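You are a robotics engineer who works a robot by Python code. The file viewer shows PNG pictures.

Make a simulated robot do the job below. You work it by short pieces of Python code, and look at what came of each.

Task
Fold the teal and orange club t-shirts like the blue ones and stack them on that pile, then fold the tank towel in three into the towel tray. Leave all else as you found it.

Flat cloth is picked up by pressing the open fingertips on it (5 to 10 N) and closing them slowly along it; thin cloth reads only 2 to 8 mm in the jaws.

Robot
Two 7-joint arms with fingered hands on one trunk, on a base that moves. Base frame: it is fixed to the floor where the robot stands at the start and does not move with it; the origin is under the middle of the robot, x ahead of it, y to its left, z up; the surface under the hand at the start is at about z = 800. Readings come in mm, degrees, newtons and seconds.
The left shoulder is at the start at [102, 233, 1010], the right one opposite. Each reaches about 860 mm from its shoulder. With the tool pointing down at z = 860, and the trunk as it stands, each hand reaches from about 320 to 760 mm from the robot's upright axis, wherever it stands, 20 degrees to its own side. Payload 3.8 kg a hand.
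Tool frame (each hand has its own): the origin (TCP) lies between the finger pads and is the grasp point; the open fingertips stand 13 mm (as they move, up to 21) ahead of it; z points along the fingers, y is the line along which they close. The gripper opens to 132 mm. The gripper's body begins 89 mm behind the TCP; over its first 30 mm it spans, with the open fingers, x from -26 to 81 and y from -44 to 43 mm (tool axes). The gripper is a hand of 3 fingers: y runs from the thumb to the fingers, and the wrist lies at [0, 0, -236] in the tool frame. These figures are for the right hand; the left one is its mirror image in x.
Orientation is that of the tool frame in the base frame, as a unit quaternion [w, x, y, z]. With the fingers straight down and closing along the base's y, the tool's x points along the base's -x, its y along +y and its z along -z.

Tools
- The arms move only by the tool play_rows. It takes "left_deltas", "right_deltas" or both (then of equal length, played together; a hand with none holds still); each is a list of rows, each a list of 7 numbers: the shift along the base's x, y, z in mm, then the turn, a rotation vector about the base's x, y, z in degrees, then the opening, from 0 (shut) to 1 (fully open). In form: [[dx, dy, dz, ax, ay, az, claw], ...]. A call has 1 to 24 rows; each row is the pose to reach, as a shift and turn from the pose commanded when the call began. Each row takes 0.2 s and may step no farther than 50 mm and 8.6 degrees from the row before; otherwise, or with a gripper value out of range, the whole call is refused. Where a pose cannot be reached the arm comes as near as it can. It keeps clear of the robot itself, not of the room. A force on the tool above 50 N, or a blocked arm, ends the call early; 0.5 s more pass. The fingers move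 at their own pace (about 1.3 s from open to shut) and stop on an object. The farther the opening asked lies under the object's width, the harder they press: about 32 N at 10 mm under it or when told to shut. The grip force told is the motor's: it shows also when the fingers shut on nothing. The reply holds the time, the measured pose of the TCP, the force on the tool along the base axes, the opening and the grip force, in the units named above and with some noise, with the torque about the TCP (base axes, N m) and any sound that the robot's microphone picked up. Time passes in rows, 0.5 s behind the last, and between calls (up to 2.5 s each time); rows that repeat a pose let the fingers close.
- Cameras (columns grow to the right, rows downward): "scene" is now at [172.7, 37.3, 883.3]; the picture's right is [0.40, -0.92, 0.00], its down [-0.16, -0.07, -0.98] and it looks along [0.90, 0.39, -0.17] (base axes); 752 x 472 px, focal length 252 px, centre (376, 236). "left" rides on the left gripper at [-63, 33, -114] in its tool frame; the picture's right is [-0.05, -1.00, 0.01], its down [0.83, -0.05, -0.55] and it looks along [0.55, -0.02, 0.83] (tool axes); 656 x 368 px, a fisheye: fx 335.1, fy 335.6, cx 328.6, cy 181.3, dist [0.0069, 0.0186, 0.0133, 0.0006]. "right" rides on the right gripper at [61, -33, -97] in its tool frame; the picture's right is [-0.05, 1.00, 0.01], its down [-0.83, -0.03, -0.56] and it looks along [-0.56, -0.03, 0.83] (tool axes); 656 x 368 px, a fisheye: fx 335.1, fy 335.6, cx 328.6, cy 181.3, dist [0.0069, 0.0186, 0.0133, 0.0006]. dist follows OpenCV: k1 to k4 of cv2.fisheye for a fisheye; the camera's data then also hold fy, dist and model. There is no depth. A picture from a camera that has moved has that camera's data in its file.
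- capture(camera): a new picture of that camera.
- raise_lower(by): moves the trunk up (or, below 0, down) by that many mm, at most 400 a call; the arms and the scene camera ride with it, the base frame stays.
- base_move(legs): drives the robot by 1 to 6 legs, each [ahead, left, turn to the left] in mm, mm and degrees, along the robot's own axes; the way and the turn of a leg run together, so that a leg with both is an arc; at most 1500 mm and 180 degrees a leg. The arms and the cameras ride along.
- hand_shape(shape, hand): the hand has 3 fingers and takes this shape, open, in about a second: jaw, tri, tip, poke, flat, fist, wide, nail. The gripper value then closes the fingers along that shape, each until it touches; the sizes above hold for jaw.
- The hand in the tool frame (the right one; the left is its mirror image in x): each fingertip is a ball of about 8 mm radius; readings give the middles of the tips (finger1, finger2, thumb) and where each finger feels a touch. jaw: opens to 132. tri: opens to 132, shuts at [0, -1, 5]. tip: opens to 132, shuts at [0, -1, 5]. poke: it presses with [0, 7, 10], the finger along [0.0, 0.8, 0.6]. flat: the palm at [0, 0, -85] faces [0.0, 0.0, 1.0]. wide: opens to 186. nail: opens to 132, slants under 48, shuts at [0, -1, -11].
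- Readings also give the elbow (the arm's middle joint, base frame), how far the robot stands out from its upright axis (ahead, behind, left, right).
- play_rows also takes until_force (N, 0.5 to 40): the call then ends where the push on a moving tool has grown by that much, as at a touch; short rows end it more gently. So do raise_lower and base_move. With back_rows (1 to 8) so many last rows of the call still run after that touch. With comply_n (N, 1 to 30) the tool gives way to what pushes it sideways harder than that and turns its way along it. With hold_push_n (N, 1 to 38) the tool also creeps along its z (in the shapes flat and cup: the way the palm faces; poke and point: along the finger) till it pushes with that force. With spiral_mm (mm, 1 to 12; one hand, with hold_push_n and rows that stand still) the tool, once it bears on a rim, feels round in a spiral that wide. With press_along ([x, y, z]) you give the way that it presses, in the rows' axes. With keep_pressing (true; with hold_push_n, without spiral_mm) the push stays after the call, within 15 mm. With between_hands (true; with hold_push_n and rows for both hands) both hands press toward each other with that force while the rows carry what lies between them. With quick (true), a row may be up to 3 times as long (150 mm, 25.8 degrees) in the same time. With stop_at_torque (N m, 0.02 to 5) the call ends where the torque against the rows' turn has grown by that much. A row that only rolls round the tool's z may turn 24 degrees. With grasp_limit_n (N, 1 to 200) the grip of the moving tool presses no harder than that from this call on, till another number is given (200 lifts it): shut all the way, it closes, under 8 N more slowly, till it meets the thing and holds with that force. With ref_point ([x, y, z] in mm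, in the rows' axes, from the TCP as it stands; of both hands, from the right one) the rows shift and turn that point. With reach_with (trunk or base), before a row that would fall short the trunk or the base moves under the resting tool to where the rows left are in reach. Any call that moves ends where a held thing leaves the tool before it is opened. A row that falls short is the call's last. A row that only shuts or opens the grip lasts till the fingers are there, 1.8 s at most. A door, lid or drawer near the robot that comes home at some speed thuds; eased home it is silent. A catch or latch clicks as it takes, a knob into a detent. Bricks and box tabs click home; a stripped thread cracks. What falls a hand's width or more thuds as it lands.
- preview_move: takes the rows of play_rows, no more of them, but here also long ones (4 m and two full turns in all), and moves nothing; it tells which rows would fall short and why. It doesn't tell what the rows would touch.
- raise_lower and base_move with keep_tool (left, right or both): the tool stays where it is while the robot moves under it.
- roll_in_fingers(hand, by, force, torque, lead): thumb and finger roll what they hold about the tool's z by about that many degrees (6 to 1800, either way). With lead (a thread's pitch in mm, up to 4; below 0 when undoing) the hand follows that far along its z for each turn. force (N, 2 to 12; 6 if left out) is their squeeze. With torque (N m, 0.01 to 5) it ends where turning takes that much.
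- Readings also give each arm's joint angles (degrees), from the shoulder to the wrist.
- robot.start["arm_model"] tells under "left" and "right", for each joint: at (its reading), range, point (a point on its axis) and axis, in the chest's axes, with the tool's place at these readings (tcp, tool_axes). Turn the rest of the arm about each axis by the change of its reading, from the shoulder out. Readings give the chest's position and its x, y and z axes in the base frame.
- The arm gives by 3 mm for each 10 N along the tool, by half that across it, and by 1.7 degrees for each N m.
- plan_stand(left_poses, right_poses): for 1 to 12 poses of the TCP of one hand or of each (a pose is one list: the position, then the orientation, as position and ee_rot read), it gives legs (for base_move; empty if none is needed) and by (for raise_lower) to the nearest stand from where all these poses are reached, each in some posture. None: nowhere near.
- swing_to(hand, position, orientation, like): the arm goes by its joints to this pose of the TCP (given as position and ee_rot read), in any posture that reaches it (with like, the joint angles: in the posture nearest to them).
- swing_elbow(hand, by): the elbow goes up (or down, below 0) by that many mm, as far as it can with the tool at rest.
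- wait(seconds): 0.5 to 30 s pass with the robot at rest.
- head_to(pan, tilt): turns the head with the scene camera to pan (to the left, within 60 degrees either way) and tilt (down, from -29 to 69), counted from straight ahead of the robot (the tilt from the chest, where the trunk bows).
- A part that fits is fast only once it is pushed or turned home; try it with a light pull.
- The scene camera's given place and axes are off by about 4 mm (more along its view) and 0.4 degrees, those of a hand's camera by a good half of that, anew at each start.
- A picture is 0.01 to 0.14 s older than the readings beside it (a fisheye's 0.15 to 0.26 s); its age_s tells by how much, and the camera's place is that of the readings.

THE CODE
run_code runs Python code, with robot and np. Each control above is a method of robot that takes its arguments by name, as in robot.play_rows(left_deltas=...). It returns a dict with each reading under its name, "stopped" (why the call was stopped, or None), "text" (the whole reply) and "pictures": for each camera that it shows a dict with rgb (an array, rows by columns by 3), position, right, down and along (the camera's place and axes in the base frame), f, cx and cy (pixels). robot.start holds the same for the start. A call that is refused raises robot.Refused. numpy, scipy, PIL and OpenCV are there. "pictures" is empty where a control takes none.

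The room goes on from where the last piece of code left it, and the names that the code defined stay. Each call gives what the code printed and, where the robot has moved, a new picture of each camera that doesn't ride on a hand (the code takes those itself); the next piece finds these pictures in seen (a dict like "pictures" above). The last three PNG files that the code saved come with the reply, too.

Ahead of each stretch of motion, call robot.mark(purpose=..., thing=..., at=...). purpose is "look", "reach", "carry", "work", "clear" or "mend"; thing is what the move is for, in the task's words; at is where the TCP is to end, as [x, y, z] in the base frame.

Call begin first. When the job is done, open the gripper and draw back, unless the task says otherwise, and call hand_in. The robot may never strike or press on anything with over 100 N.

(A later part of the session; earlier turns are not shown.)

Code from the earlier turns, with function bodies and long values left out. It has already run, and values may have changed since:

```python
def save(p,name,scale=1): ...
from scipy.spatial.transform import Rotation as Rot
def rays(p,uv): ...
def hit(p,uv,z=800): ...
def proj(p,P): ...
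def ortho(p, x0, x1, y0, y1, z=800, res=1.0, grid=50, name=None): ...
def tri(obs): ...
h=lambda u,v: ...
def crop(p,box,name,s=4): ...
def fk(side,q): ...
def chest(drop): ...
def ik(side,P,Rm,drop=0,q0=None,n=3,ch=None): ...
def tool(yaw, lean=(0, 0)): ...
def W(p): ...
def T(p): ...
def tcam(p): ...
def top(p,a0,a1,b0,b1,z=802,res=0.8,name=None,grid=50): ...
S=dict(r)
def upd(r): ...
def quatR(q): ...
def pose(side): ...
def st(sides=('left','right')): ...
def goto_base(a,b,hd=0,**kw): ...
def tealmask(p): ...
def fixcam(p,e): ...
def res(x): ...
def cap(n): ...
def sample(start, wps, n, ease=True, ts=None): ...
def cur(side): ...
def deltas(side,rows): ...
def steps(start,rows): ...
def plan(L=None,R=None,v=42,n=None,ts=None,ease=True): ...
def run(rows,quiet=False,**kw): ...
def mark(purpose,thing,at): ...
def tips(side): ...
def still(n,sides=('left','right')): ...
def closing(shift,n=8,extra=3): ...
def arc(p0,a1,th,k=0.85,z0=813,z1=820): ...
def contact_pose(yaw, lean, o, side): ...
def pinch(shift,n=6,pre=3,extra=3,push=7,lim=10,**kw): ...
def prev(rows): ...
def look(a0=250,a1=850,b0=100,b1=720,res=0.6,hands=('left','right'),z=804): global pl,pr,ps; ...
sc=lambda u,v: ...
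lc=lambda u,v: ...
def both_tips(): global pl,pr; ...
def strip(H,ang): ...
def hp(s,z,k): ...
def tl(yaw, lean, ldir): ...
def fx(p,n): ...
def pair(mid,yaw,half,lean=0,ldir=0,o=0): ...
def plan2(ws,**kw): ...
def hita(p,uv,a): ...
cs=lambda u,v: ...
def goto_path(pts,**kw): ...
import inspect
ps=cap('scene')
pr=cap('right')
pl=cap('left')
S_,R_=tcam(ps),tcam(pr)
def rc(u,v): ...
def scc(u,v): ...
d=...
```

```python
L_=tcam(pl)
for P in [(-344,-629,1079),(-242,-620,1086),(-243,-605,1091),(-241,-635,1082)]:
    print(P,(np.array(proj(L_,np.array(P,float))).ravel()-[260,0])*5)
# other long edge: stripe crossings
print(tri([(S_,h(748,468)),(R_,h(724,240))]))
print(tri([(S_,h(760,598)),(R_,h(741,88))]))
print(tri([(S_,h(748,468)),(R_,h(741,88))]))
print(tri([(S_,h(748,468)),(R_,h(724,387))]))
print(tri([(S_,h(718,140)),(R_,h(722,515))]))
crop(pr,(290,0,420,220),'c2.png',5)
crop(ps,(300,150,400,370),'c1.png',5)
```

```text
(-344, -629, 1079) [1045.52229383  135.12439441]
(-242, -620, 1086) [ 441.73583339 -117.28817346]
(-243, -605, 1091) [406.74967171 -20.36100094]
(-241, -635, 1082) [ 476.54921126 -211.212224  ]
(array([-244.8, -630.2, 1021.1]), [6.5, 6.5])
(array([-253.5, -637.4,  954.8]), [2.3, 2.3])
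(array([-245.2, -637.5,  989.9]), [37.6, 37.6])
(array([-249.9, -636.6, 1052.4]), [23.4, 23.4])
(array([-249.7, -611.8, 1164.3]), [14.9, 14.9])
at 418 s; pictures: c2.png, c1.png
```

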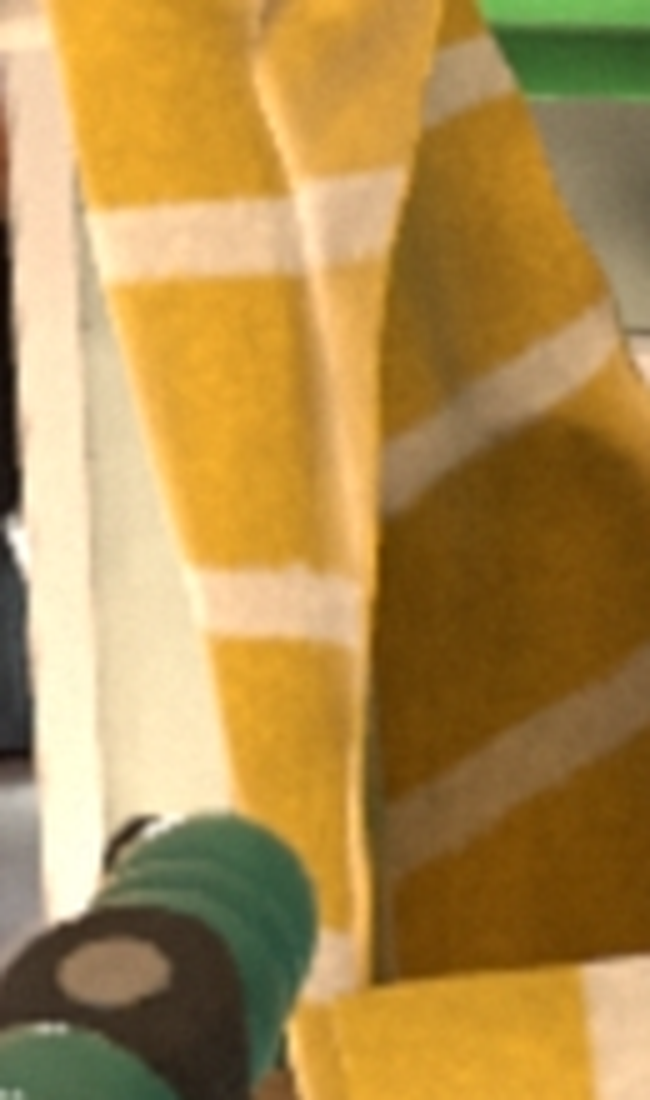

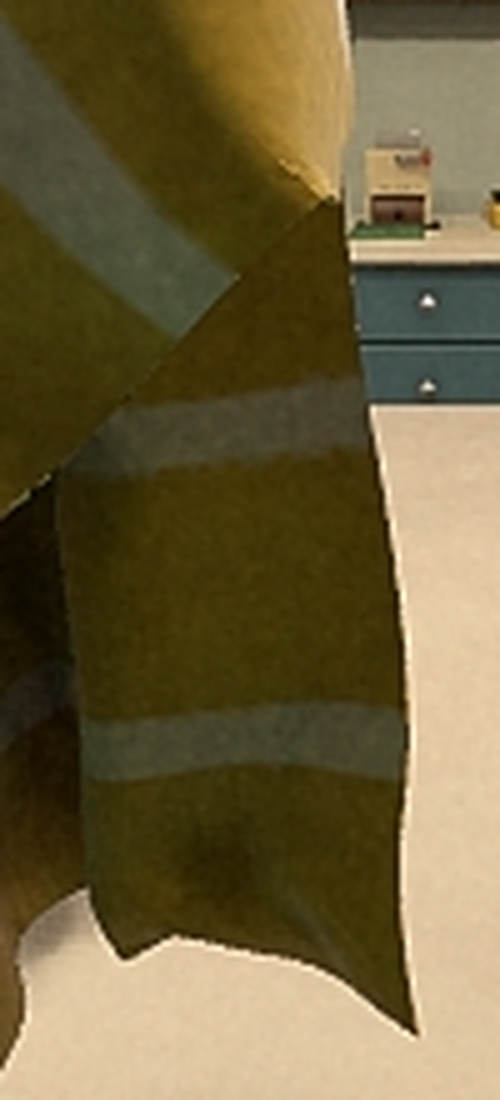

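```python
p,Rr=pose('right')
Rm=Rr.as_matrix() if hasattr(Rr,'as_matrix') else Rr
print(type(Rr)); print(((tips('right')-p)@Rm).round(1))
print(type(tl(180,70,90)))
print({k:(v if not isinstance(v,dict) else list(v.keys())) for k,v in S.items() if k not in('text','pictures')})
print(S['text'])
for s in ('left','right'):
    print([j['range'] for j in robot.start['arm_model'][s]['joints']] if 'joints' in robot.start['arm_model'][s] else robot.start['arm_model'][s].keys())
```

```text
<class 'numpy.ndarray'>
[[ 11.9  34.    5. ]
 [-11.6  35.6   5. ]
 [ -0.3 -36.1   4.7]]
<class 'numpy.ndarray'>
{'stopped': None, 'time': 414.6, 'left_position': [604.0, -206.5, 1269.6], 'left_ee_rot': [0.002, -0.213, 0.977, 0.0], 'left_wrist_force': [0.0, -0.4, -0.6], 'left_ft_torque': [0.04, 0.01, -0.02], 'left_opening': 1.8, 'left_gripper_force': 14.8, 'left_shape': 'jaw', 'left_fingertips': [[-11.5, 7.8, 3.8], [12.6, 8.0, 5.0], [0.7, -5.7, 1.8]], 'left_joint angles': [130.1, 39.6, -81.0, 63.2, -58.2, 107.8, -105.3], 'left_elbow': [405.9, -403.9, 1399.0], 'right_position': [798.4, -189.4, 1034.7], 'right_ee_rot': [0.023, 0.82, 0.032, -0.571], 'right_wrist_force': [3.1, -2.0, 1.5], 'right_ft_torque': [0.13, -0.03, -0.37], 'right_opening': 53.1, 'right_gripper_force': 0.0, 'right_shape': 'tip', 'right_fingertips': [[11.9, 34.0, 5.0], [-11.6, 35.6, 5.0], [-0.3, -36.1, 4.7]], 'right_joint angles': [40.8, 60.4, -23.9, 96.8, 129.4, -66.0, -155.7], 'right_elbow': [1170.0, -425.0, 1064.1], 'trunk travel left (down, up)': [-481.0, 1.0], 'robot x, y, heading': [697.6, -659.2, 96.1], 'stands out': [530.0, 280.0, 340.0, 570.0], 'chest position': [700.6, -674.7, 1182.3], 'chest axes': [[-0.1043, 0.9862, -0.1289], [-0.9945, -0.1052, 0.0], [-0.0136, 0.1282, 0.9917]], 'head pan, tilt': [0.0, 14.1], "left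 joints allow a turn about the tool's z of": [70.0, -300.0], "right joints allow a turn about the tool's z of": [350.0, -20.0], 'left_mean force': [0.86, -0.84, 7.29], 'right_mean force': [0.77, -0.54, 0.92], 'stopped in row 9 (right hand)': 'the held thing left the tool; the commanded pose is now the measured one', 'right_touch': [[15.7, 6.4, 11.9], None, None], 'left_touch': [None, [13.6, 6.2, 11.8], None], 'cut short': 'leg 2', 'stopped in row 10 (left hand)': 'the held thing left the tool; the commanded pose is now the measured one'}
time: 414.6
left_position: [604.0, -206.5, 1269.6]
left_ee_rot: [0.002, -0.213, 0.977, 0.0]
left_wrist_force: [0.0, -0.4, -0.6]
left_ft_torque: [0.04, 0.01, -0.02]
left_opening: 1.8
left_gripper_force: 14.8
left_shape: jaw
left_fingertips: [[-11.5, 7.8, 3.8], [12.6, 8.0, 5.0], [0.7, -5.7, 1.8]]
left_joint angles: [130.1, 39.6, -81.0, 63.2, -58.2, 107.8, -105.3]
left_elbow: [405.9, -403.9, 1399.0]
right_position: [798.4, -189.4, 1034.7]
right_ee_rot: [0.023, 0.82, 0.032, -0.571]
right_wrist_force: [3.1, -2.0, 1.5]
right_ft_torque: [0.13, -0.03, -0.37]
right_opening: 53.1
right_gripper_force: 0.0
right_shape: tip
right_fingertips: [[11.9, 34.0, 5.0], [-11.6, 35.6, 5.0], [-0.3, -36.1, 4.7]]
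right_joint angles: [40.8, 60.4, -23.9, 96.8, 129.4, -66.0, -155.7]
right_elbow: [1170.0, -425.0, 1064.1]
trunk travel left (down, up): [-481.0, 1.0]
robot x, y, heading: [697.6, -659.2, 96.1]
stands out: [530.0, 280.0, 340.0, 570.0]
chest position: [700.6, -674.7, 1182.3]
chest axes: [[-0.1043, 0.9862, -0.1289], [-0.9945, -0.1052, 0.0], [-0.0136, 0.1282, 0.9917]]
head pan, tilt: [0.0, 14.1]
dict_keys(['at', 'range', 'point', 'axis', 'slides', 'tcp', 'tool_axes'])
dict_keys(['at', 'range', 'point', 'axis', 'slides', 'tcp', 'tool_axes'])
at 418 s; pictures: none, as the robot has not moved
```

```python
print(robot.start['arm_model']['right']['range'])
def frame(z,y):
    z=np.array(z,float); z/=np.linalg.norm(z); y=np.array(y,float); y-=z*(y@z); y/=np.linalg.norm(y)
    return np.c_[np.cross(y,z),y,z]
for zz in [(0,.7,.7),(-.15,.62,.78),(0,.57,.82),(0.2,.62,.78)]:
    Rg=frame(zz,(0,-1,0))
    G=np.array([-272,-626,1160.])
    P0=G+np.array([0,-20,-55.])
    try:
        rows=plan(L=[(np.array([-255,-585,1330.]),pose('left')[1],0)],R=[(P0,Rg,40)],v=40)
        r=prev(rows); print(zz,len(rows['right_deltas']) if isinstance(rows,dict) else type(rows)); print(r['text'][:600])
    except Exception as e: print('err',e)
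    print(ik('right',G-np.array([-714,-641,0]),Rg))
```

```text
[[-66.0, 170.0], [-23.0, 147.0], [-147.0, 147.0], [2.0, 144.0], [-164.0, 164.0], [-115.0, 115.0], [-172.0, 172.0]]
preview 17 rows: every row is in reach
err 'right_deltas'
(np.float64(0.004916671313175258), array([ 33.73244106,  10.91258192, -15.50958229,  92.0212486 ,
       149.20957468, -55.3319376 , -92.12730909]))
preview 16 rows: every row is in reach
err 'right_deltas'
(np.float64(0.00442686620932727), array([  38.87847294,    5.54391201,  -12.41081526,   79.5772493 ,
        152.24139254,  -70.7922351 , -103.7824623 ]))
preview 18 rows: every row is in reach
err 'right_deltas'
(np.float64(0.005892179879815803), array([ 31.61722032,  -4.16645235,  -5.40064898,  86.5324623 ,
       142.21682645, -65.37814948, -91.15908886]))
preview 19 rows: every row is in reach
err 'right_deltas'
(np.float64(0.00033678905769228665), array([ 23.52336949,  -9.91023949,  -2.84253282,  99.44797108,
       125.94460516, -54.64135261, -69.98503631]))
at 418 s; pictures: scene
```

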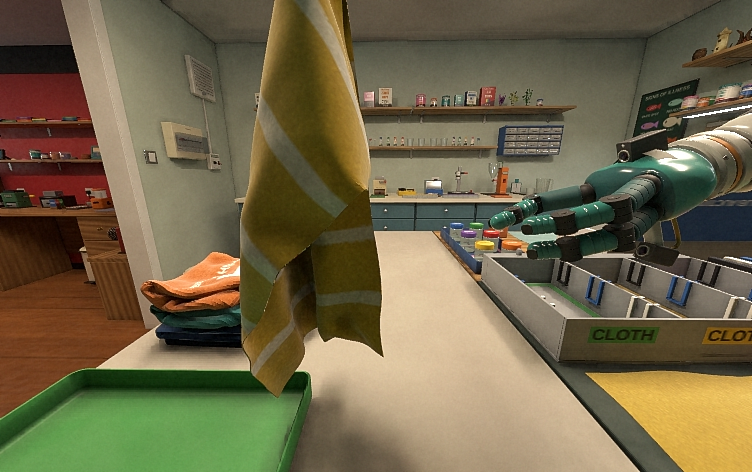

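```python
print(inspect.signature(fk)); print(rows.keys())
am=robot.start['arm_model']['right']
def joints_pts(side,q):
    am=robot.start['arm_model'][side]
    Rt=np.eye(3); t=np.zeros(3); pts=[]
    for i in range(7):
        p=np.array(am['point'][i]); ax=np.array(am['axis'][i])
        pts.append(Rt@p+t)
        Ri=Rot.from_rotvec(ax*np.radians(q[i]-am['at'][i])).as_matrix()
        t=Rt@(p-Ri@p)+t; Rt=Rt@Ri
    pts.append(Rt@np.array(am['tcp'])+t)
    C=np.array(S['chest axes']).T; cp=np.array(S['chest position'])
    return np.array([T(C@p+cp) for p in pts])
print(joints_pts('right',S['right_joint angles']).round())
print(T(np.array(S['right_elbow'])))
Rg=frame((-.1,.65,.75),(0,-1,0))
for P in [(-272,-626,1160.),(-272,-646,1105.)]:
    e,q=ik('right',np.array(P)-np.array([-714,-641,0]),Rg,q0=S['right_joint angles'])
    print(e,q.round()); print(joints_pts('right',q).round()[[0,3,5,7]])
```

```text
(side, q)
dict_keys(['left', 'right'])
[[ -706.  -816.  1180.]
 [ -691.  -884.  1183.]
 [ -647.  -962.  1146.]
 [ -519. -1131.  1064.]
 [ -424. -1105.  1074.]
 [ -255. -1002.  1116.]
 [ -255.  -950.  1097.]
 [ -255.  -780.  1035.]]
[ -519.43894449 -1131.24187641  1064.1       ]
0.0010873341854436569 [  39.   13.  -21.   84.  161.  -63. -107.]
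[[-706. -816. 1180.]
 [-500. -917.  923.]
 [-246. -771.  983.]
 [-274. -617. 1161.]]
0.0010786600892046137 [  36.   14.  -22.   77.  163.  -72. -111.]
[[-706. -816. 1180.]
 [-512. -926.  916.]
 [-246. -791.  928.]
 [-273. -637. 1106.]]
at 418 s; pictures: none, as the robot has not moved
```

```python
Rg=frame((-.1,.65,.75),(0,-1,0))
P0=np.array([-272,-668,1098.])
mark('reach','tank towel, second corner',[-272,-626,1163])
rows=plan(L=[(np.array([-255.3,-585,1330.]),pose('left')[1],0)],R=[(P0,Rg,36)],v=40)
r=prev(rows)
if 'every row is in reach' in r['text']:
    run(rows,grasp_limit_n=15)
    print(T(np.array(S['right_elbow'])))
    ps=cap('scene'); pr=cap('right')
    save(ps,'s.png',2); save(pr,'r.png',2)
```

```text
preview 16 rows: every row is in reach
left joints allow a turn about the tool's z of: [50.0, -300.0]
right joints allow a turn about the tool's z of: [280.0, -80.0]
t 421.4 stopped None base [697.6, -659.2, 96.1]
left [-255.3 -584.7 1330.3] yaw 20.0 z [-0. -0. -1.] F [-0.6  0.1 -0.6] open 1.8 grip 15.3 q [139, 34, -90, 46, -52, 114, -115]
right [-272.3 -667.9 1098.5] yaw -97.0 z [-0.1   0.65  0.75] F [ 0.9 -2.5  0.8] open 36.5 grip 0.1 q [31, 4, -3, 78, 144, -80, -98]
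[-542.22761136 -883.64202451  896.1       ]
at 422 s; pictures: scene, s.png, r.png
```

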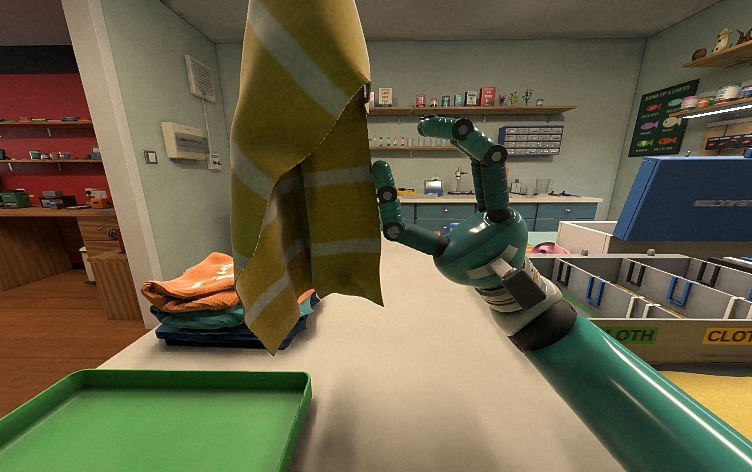

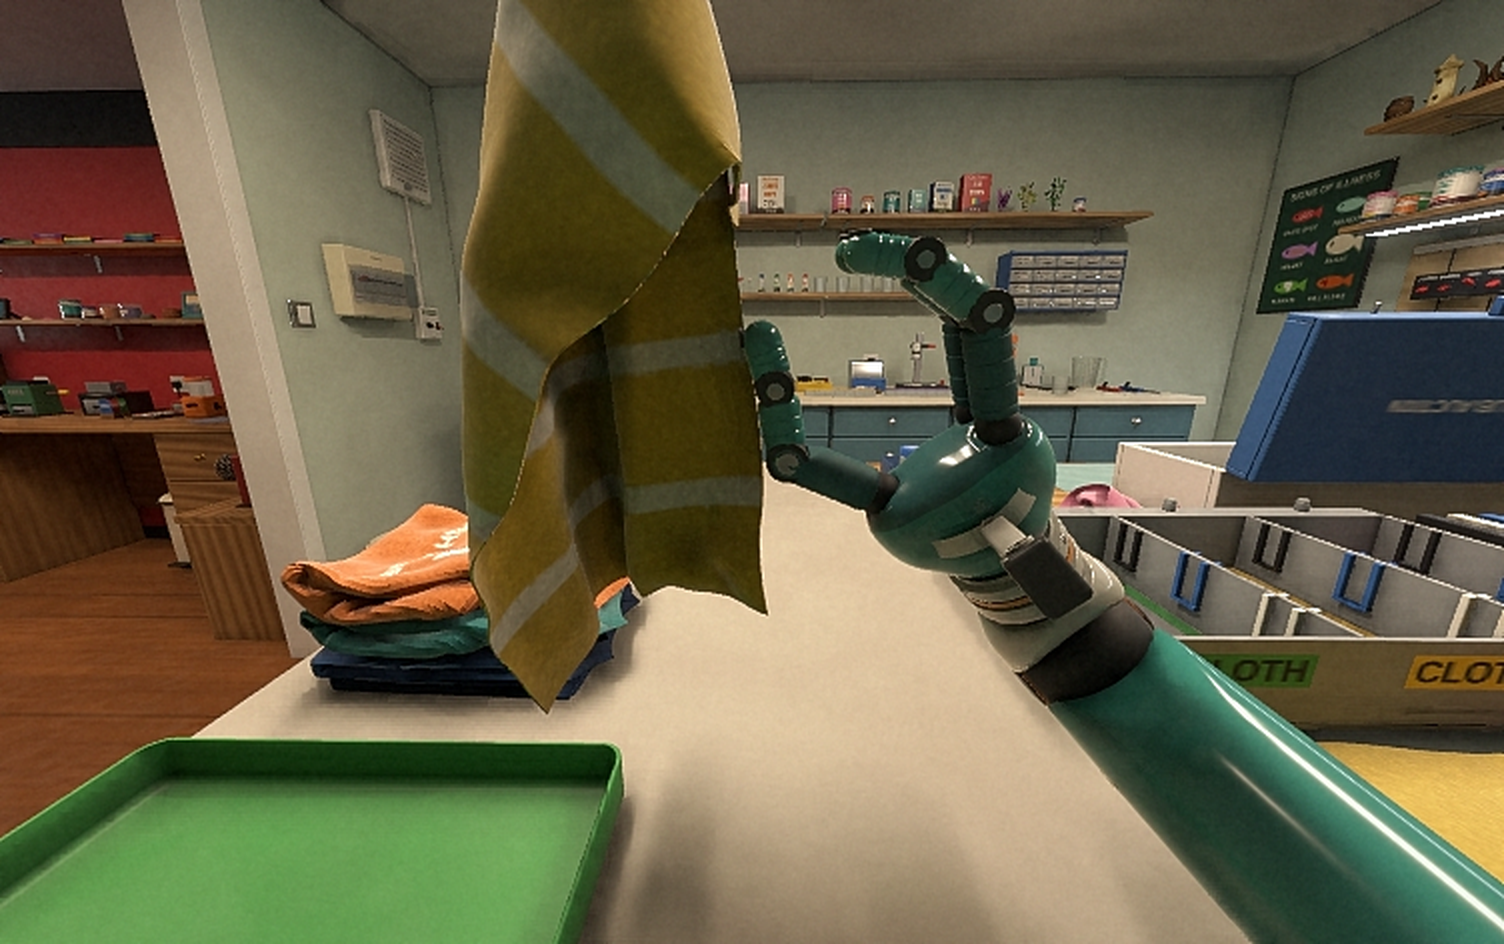

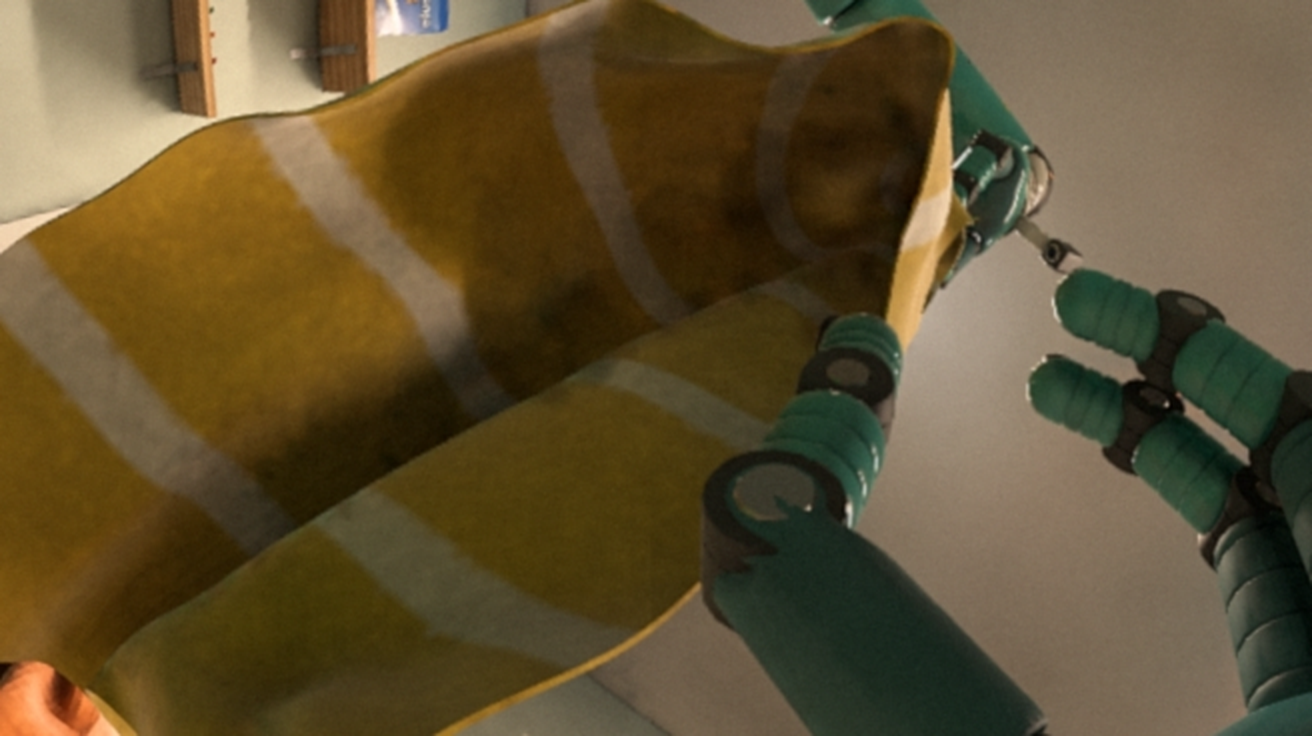

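```python
S_,R_=tcam(ps),tcam(pr)
crop(ps,(340,60,440,180),'c1.png',8)
crop(pr,(400,0,520,190),'c2.png',6)
for t in tips('right'): print(t.round(),np.round(np.array(proj(S_,t)).ravel(),1),np.round(np.array(proj(R_,t)).ravel(),1))
for P in [(-344,-629,1139),(-242,-622,1146),(-272,-626,1143),(-286,-626,1141)]:
    P=np.array(P,float); print(P,np.round(np.array(proj(S_,P)).ravel(),1),np.round(np.array(proj(R_,P)).ravel(),1))
```

```text
[-287. -685. 1119.] [440.1 136.1] [536.1 155.7]
[-264. -685. 1121.] [433.8 137.1] [520.8 198.2]
[-270. -645. 1084.] [388.3 180.4] [420.4 183. ]
[-344. -629. 1139.] [364.8  83.9] [459.8   9.8]
[-242. -622. 1146.] [364.1 112.2] [423.3 176.7]
[-272. -626. 1143.] [366.6 107.8] [436.5 135. ]
[-286. -626. 1141.] [365.6 106.2] [439.6 112.7]
at 422 s; pictures: c1.png, c2.png
```

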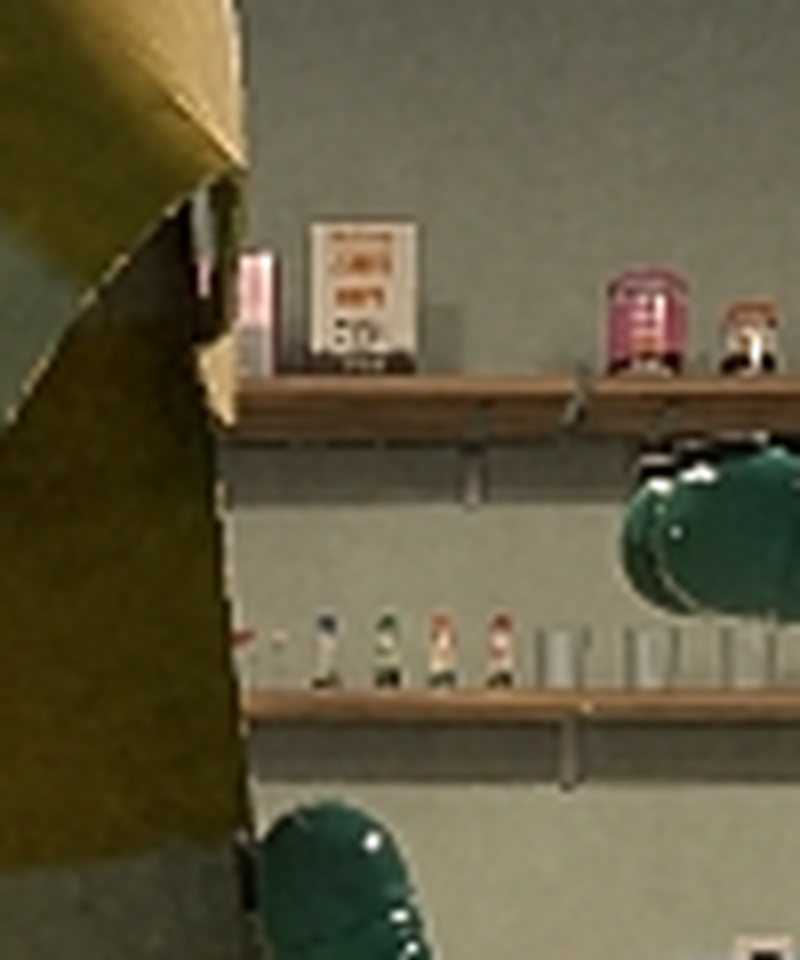

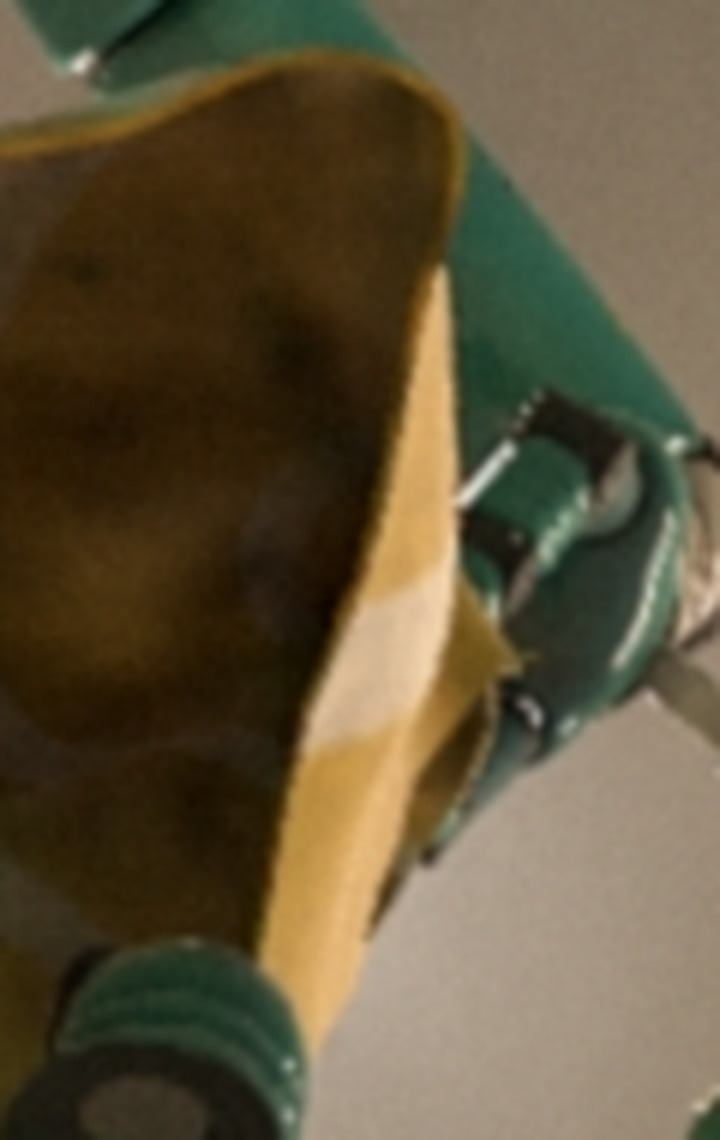

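```python
print('corner',tri([(S_,(368.7+7,113+8.5)),(R_,(449-6,180+3))]))
print('stripe',tri([(S_,(365+8,103+9.5)),(R_,(450.8-6,125.8+3))]))
print('bend',tri([(S_,(370+11,81+13)),(R_,(476-6,25+3))]))
```

```text
corner (array([-246.6, -635.5, 1137.8]), [2.6, 2.6])
stripe (array([-278.7, -631.7, 1138.1]), [0.2, 0.2])
bend (array([-335.4, -637.5, 1135.9]), [0.6, 0.6])
at 422 s; pictures: none, as the robot has not moved
```

```python
rows=plan(R=[(np.array([-271.5,-640,1115.]),Rg,36),(np.array([-271,-633,1137.]),Rg,36),(np.array([-271,-633,1158.]),Rg,36)],v=18)
r=prev(rows)
if 'every row is in reach' in r['text']:
    run(rows)
    ps=cap('scene'); pr=cap('right')
    crop(ps,(280,20,480,200),'s.png',5); save(pr,'r.png',2)
```

```text
preview 5 rows: every row is in reach
right joints allow a turn about the tool's z of: [280.0, -90.0]
t 423.1 stopped None base [697.6, -659.2, 96.1]
right [-271.4 -633.3 1158.3] yaw -96.1 z [-0.1   0.65  0.75] F [ 1.  -2.4  0.4] open 36.5 grip 0.0 q [34, 1, -4, 85, 141, -70, -93]
at 423 s; pictures: scene, s.png, r.png
```

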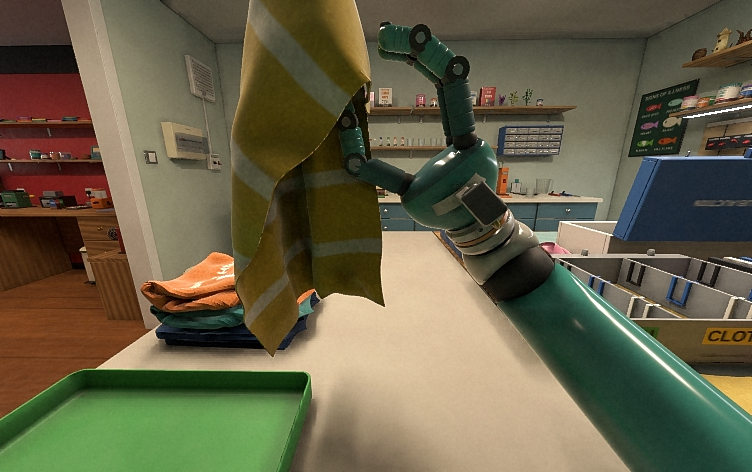

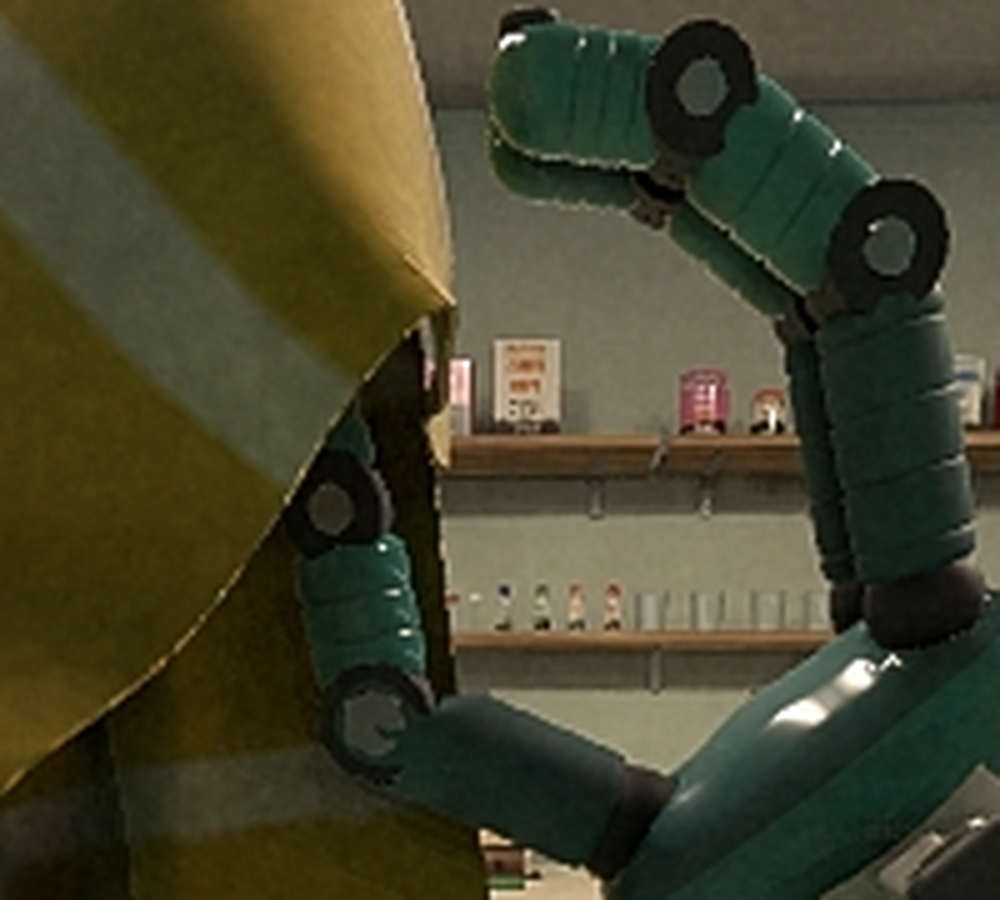

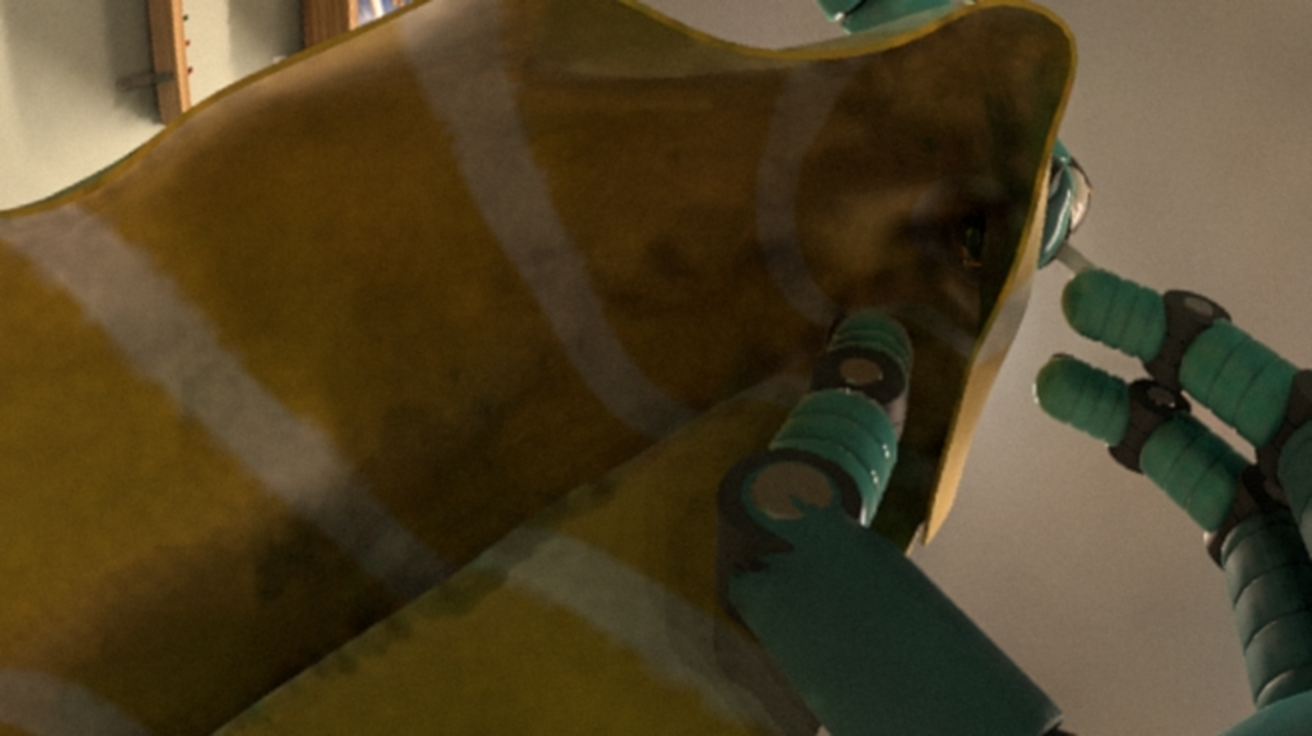

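```python
run(closing({'right':np.array([0,0,0.])},5,2),grasp_limit_n=16)
print(S.get('right_touch'),S['right_fingertips'])
ps=cap('scene'); pr=cap('right')
crop(ps,(280,20,480,200),'s.png',5); save(pr,'r.png',2)
```

```text
right joints allow a turn about the tool's z of: [280.0, -90.0]
t 426.2 stopped None base [697.6, -659.2, 96.1]
right [-271.5 -633.3 1158.1] yaw -96.1 z [-0.1   0.65  0.75] F [ 1.  -2.3  0.5] open 6.6 grip 16.4 q [34, 1, -4, 85, 141, -70, -93]
[[15.7, 6.4, 11.9], None, None] [[11.7, 8.2, 3.2], [-12.4, 8.1, 3.2], [0.3, -3.4, 0.1]]
at 426 s; pictures: scene, s.png, r.png
```

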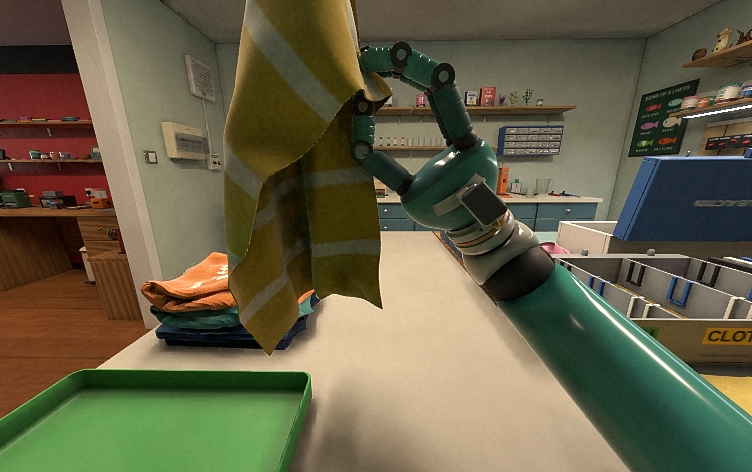

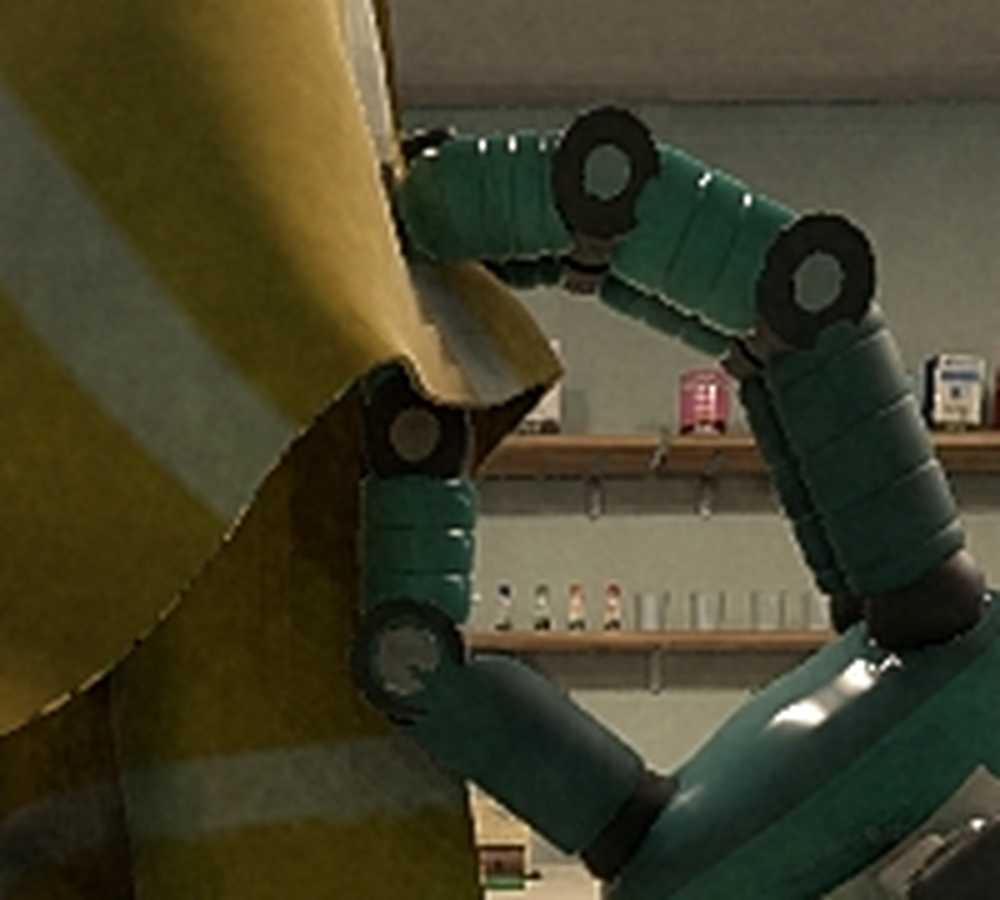

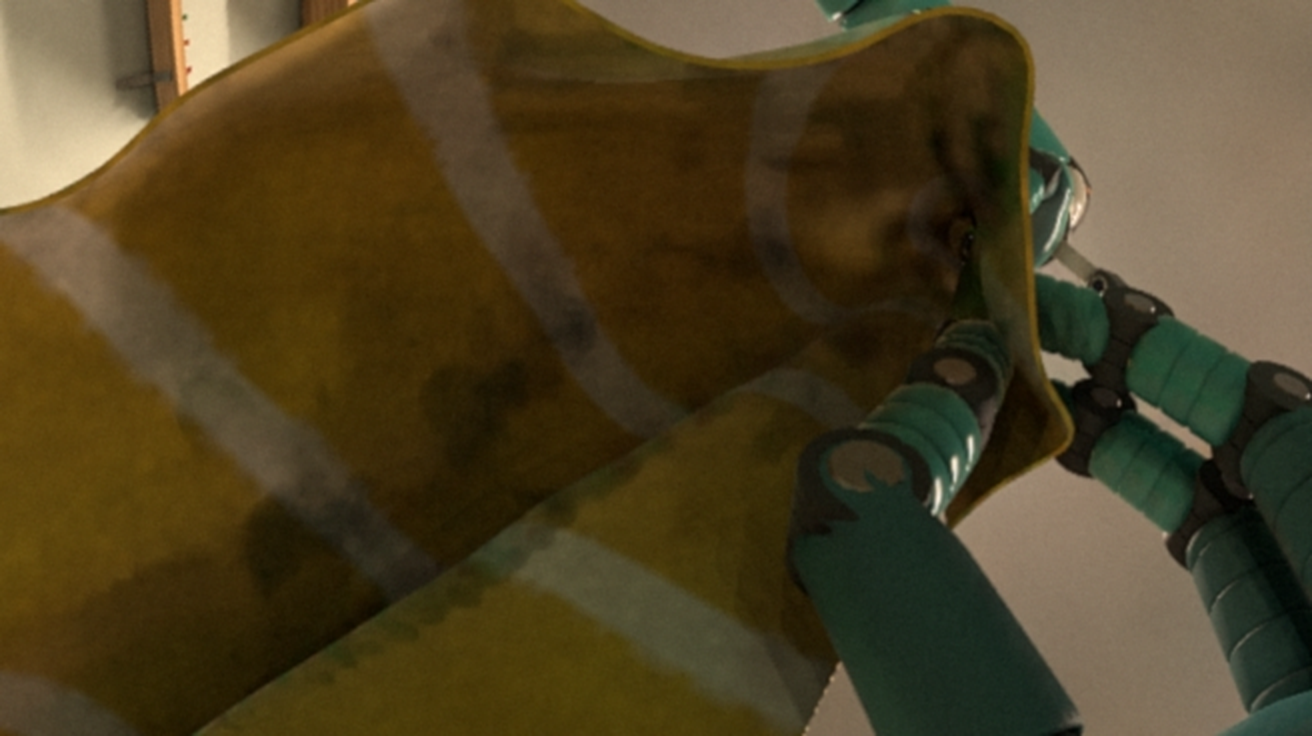

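```python
def rhand(theta,psi,phi):
    th,ps_,ph=np.radians([theta,psi,phi])
    u=np.array([0,np.sin(th),np.cos(th)]); n0=np.array([0,-np.cos(th),np.sin(th)])
    n=np.cos(ps_)*n0+np.sin(ps_)*np.array([-1.,0,0])
    return frame(np.cos(ph)*u-np.sin(ph)*n, np.cos(ph)*n+np.sin(ph)*u)
print(rhand(0,0,41).round(2),Rg.round(2))
Lw=[];Rw=[]
for Lp,yaw,th,ang,psi,phi in [((-268,-578,1328),60,22,33,8,44),((-283,-571,1323),100,45,52,18,49),((-298,-563,1317),140,68,71,28,54),((-310,-556,1312),180,90,90,38,58)]:
    Lp=np.array(Lp,float); a=np.radians(ang)
    da=-18*(1-ang/90)
    Lw.append((Lp,tool(yaw),0)); Rw.append((Lp+np.array([da,-168*np.sin(a),-168*np.cos(a)]),rhand(th,psi,phi),0))
rows=plan(L=Lw,R=Rw,v=25)
r=prev(rows)
l0,r0=cur('left'),cur('right')
Ld,Rd=np.array(rows['left']),np.array(rows['right'])
print(len(Ld),[round(float(np.linalg.norm(T(W(pose('left')[0])+x[:3])-T(W(pose('right')[0])+y[:3])))) for x,y in zip(Ld,Rd)])
print(Ld[-1],Rd[-1])
```

```text
[[-1.    0.    0.  ]
 [ 0.   -0.75  0.66]
 [ 0.    0.66  0.75]] [[-0.99 -0.09 -0.1 ]
 [ 0.   -0.76  0.65]
 [-0.13  0.65  0.75]]
preview 25 rows: every row is in reach
Traceback (most recent call last):
  File "code166", line 15, in <module>
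    Ld,Rd=np.array(rows['left']),np.array(rows['right'])
          ~~~~~~~~^^^^^^^^^^^^^^
ValueError: setting an array element with a sequence. The requested array has an inhomogeneous shape after 2 dimensions. The detected shape was (25, 3) + inhomogeneous part.
at 427 s; pictures: scene
```

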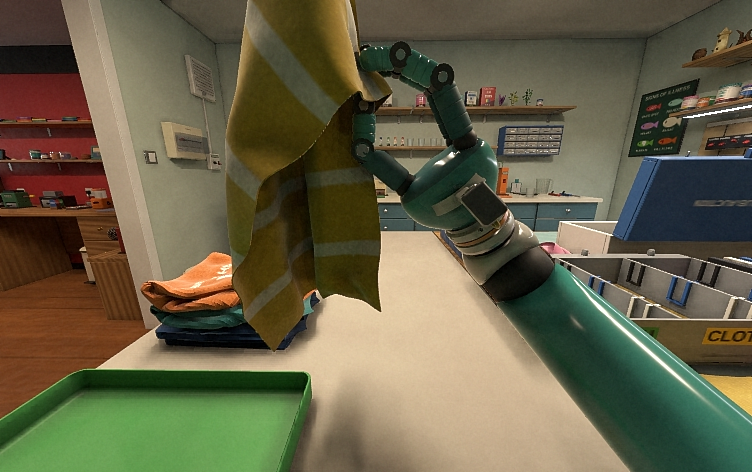

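```python
def dist(rows): return [round(float(np.linalg.norm(x[0]-y[0]))) for x,y in zip(rows['left'],rows['right'])]
def maxstep(rows):
    out={}
    for s in rows:
        seq=[cur(s)]+list(rows[s])
        out[s]=(round(max(np.linalg.norm(b[0]-a[0]) for a,b in zip(seq,seq[1:])),1),round(max(np.degrees(Rot.from_matrix(b[1]@a[1].T).magnitude()) for a,b in zip(seq,seq[1:])),1))
    return out
rows=plan(L=Lw,R=Rw,n=24)
print(len(rows['left']),dist(rows),maxstep(rows))
r=prev(rows)
ms=maxstep(rows)
if 'every row is in reach' in r['text'] and max(dist(rows))<178 and max(v[1] for v in ms.values())<8.55:
    mark('work','tank towel',[-310,-724,1312])
    run(rows)
    ps=cap('scene'); pr=cap('right'); pl=cap('left')
    save(ps,'s.png',2); save(pr,'r.png',2); save(pl,'l.png',2)
```

```text
24 [178, 176, 174, 172, 171, 169, 168, 168, 168, 168, 168, 168, 168, 168, 169, 169, 169, 168, 167, 167, 167, 167, 167, 168] {'left': (np.float64(3.8), np.float64(8.2)), 'right': (np.float64(9.5), np.float64(5.8))}
preview 24 rows: every row is in reach
at 427 s; pictures: scene
```

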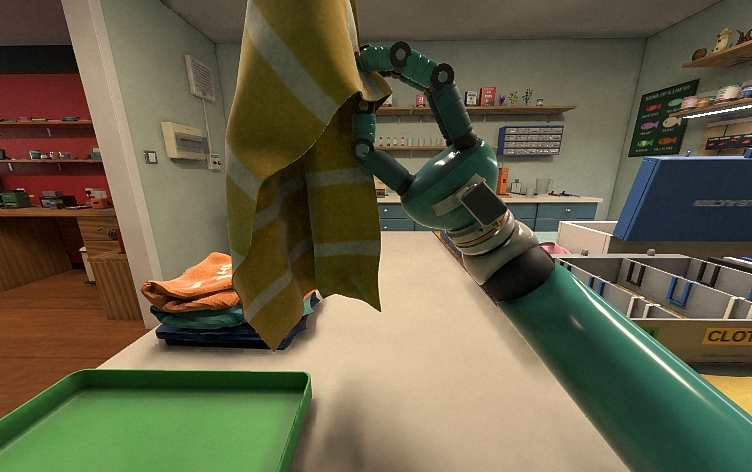

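```python
mark('work','tank towel',[-310,-724,1312])
run(rows)
ps=cap('scene'); pr=cap('right'); pl=cap('left')
save(ps,'s.png',2); save(pr,'r.png',2); save(pl,'l.png',2)
```

```text
left joints allow a turn about the tool's z of: [230.0, -140.0]
right joints allow a turn about the tool's z of: [190.0, -150.0]
t 432.5 stopped None base [697.6, -659.2, 96.1]
left [-309.9 -556.  1312.7] yaw 179.8 z [ 0.  0. -1.] F [0.3 0.2 0.8] open 1.8 grip 15.1 q [156, 45, -118, 73, -30, 97, 43]
right [-310.  -723.2 1312.1] yaw 111.2 z [ 0.52  0.53 -0.67] F [-1.5 -1.4  0.1] open 2.4 grip 16.5 q [98, 69, -31, 118, 99, -84, -20]
at 433 s; pictures: scene, s.png, r.png, l.png
```

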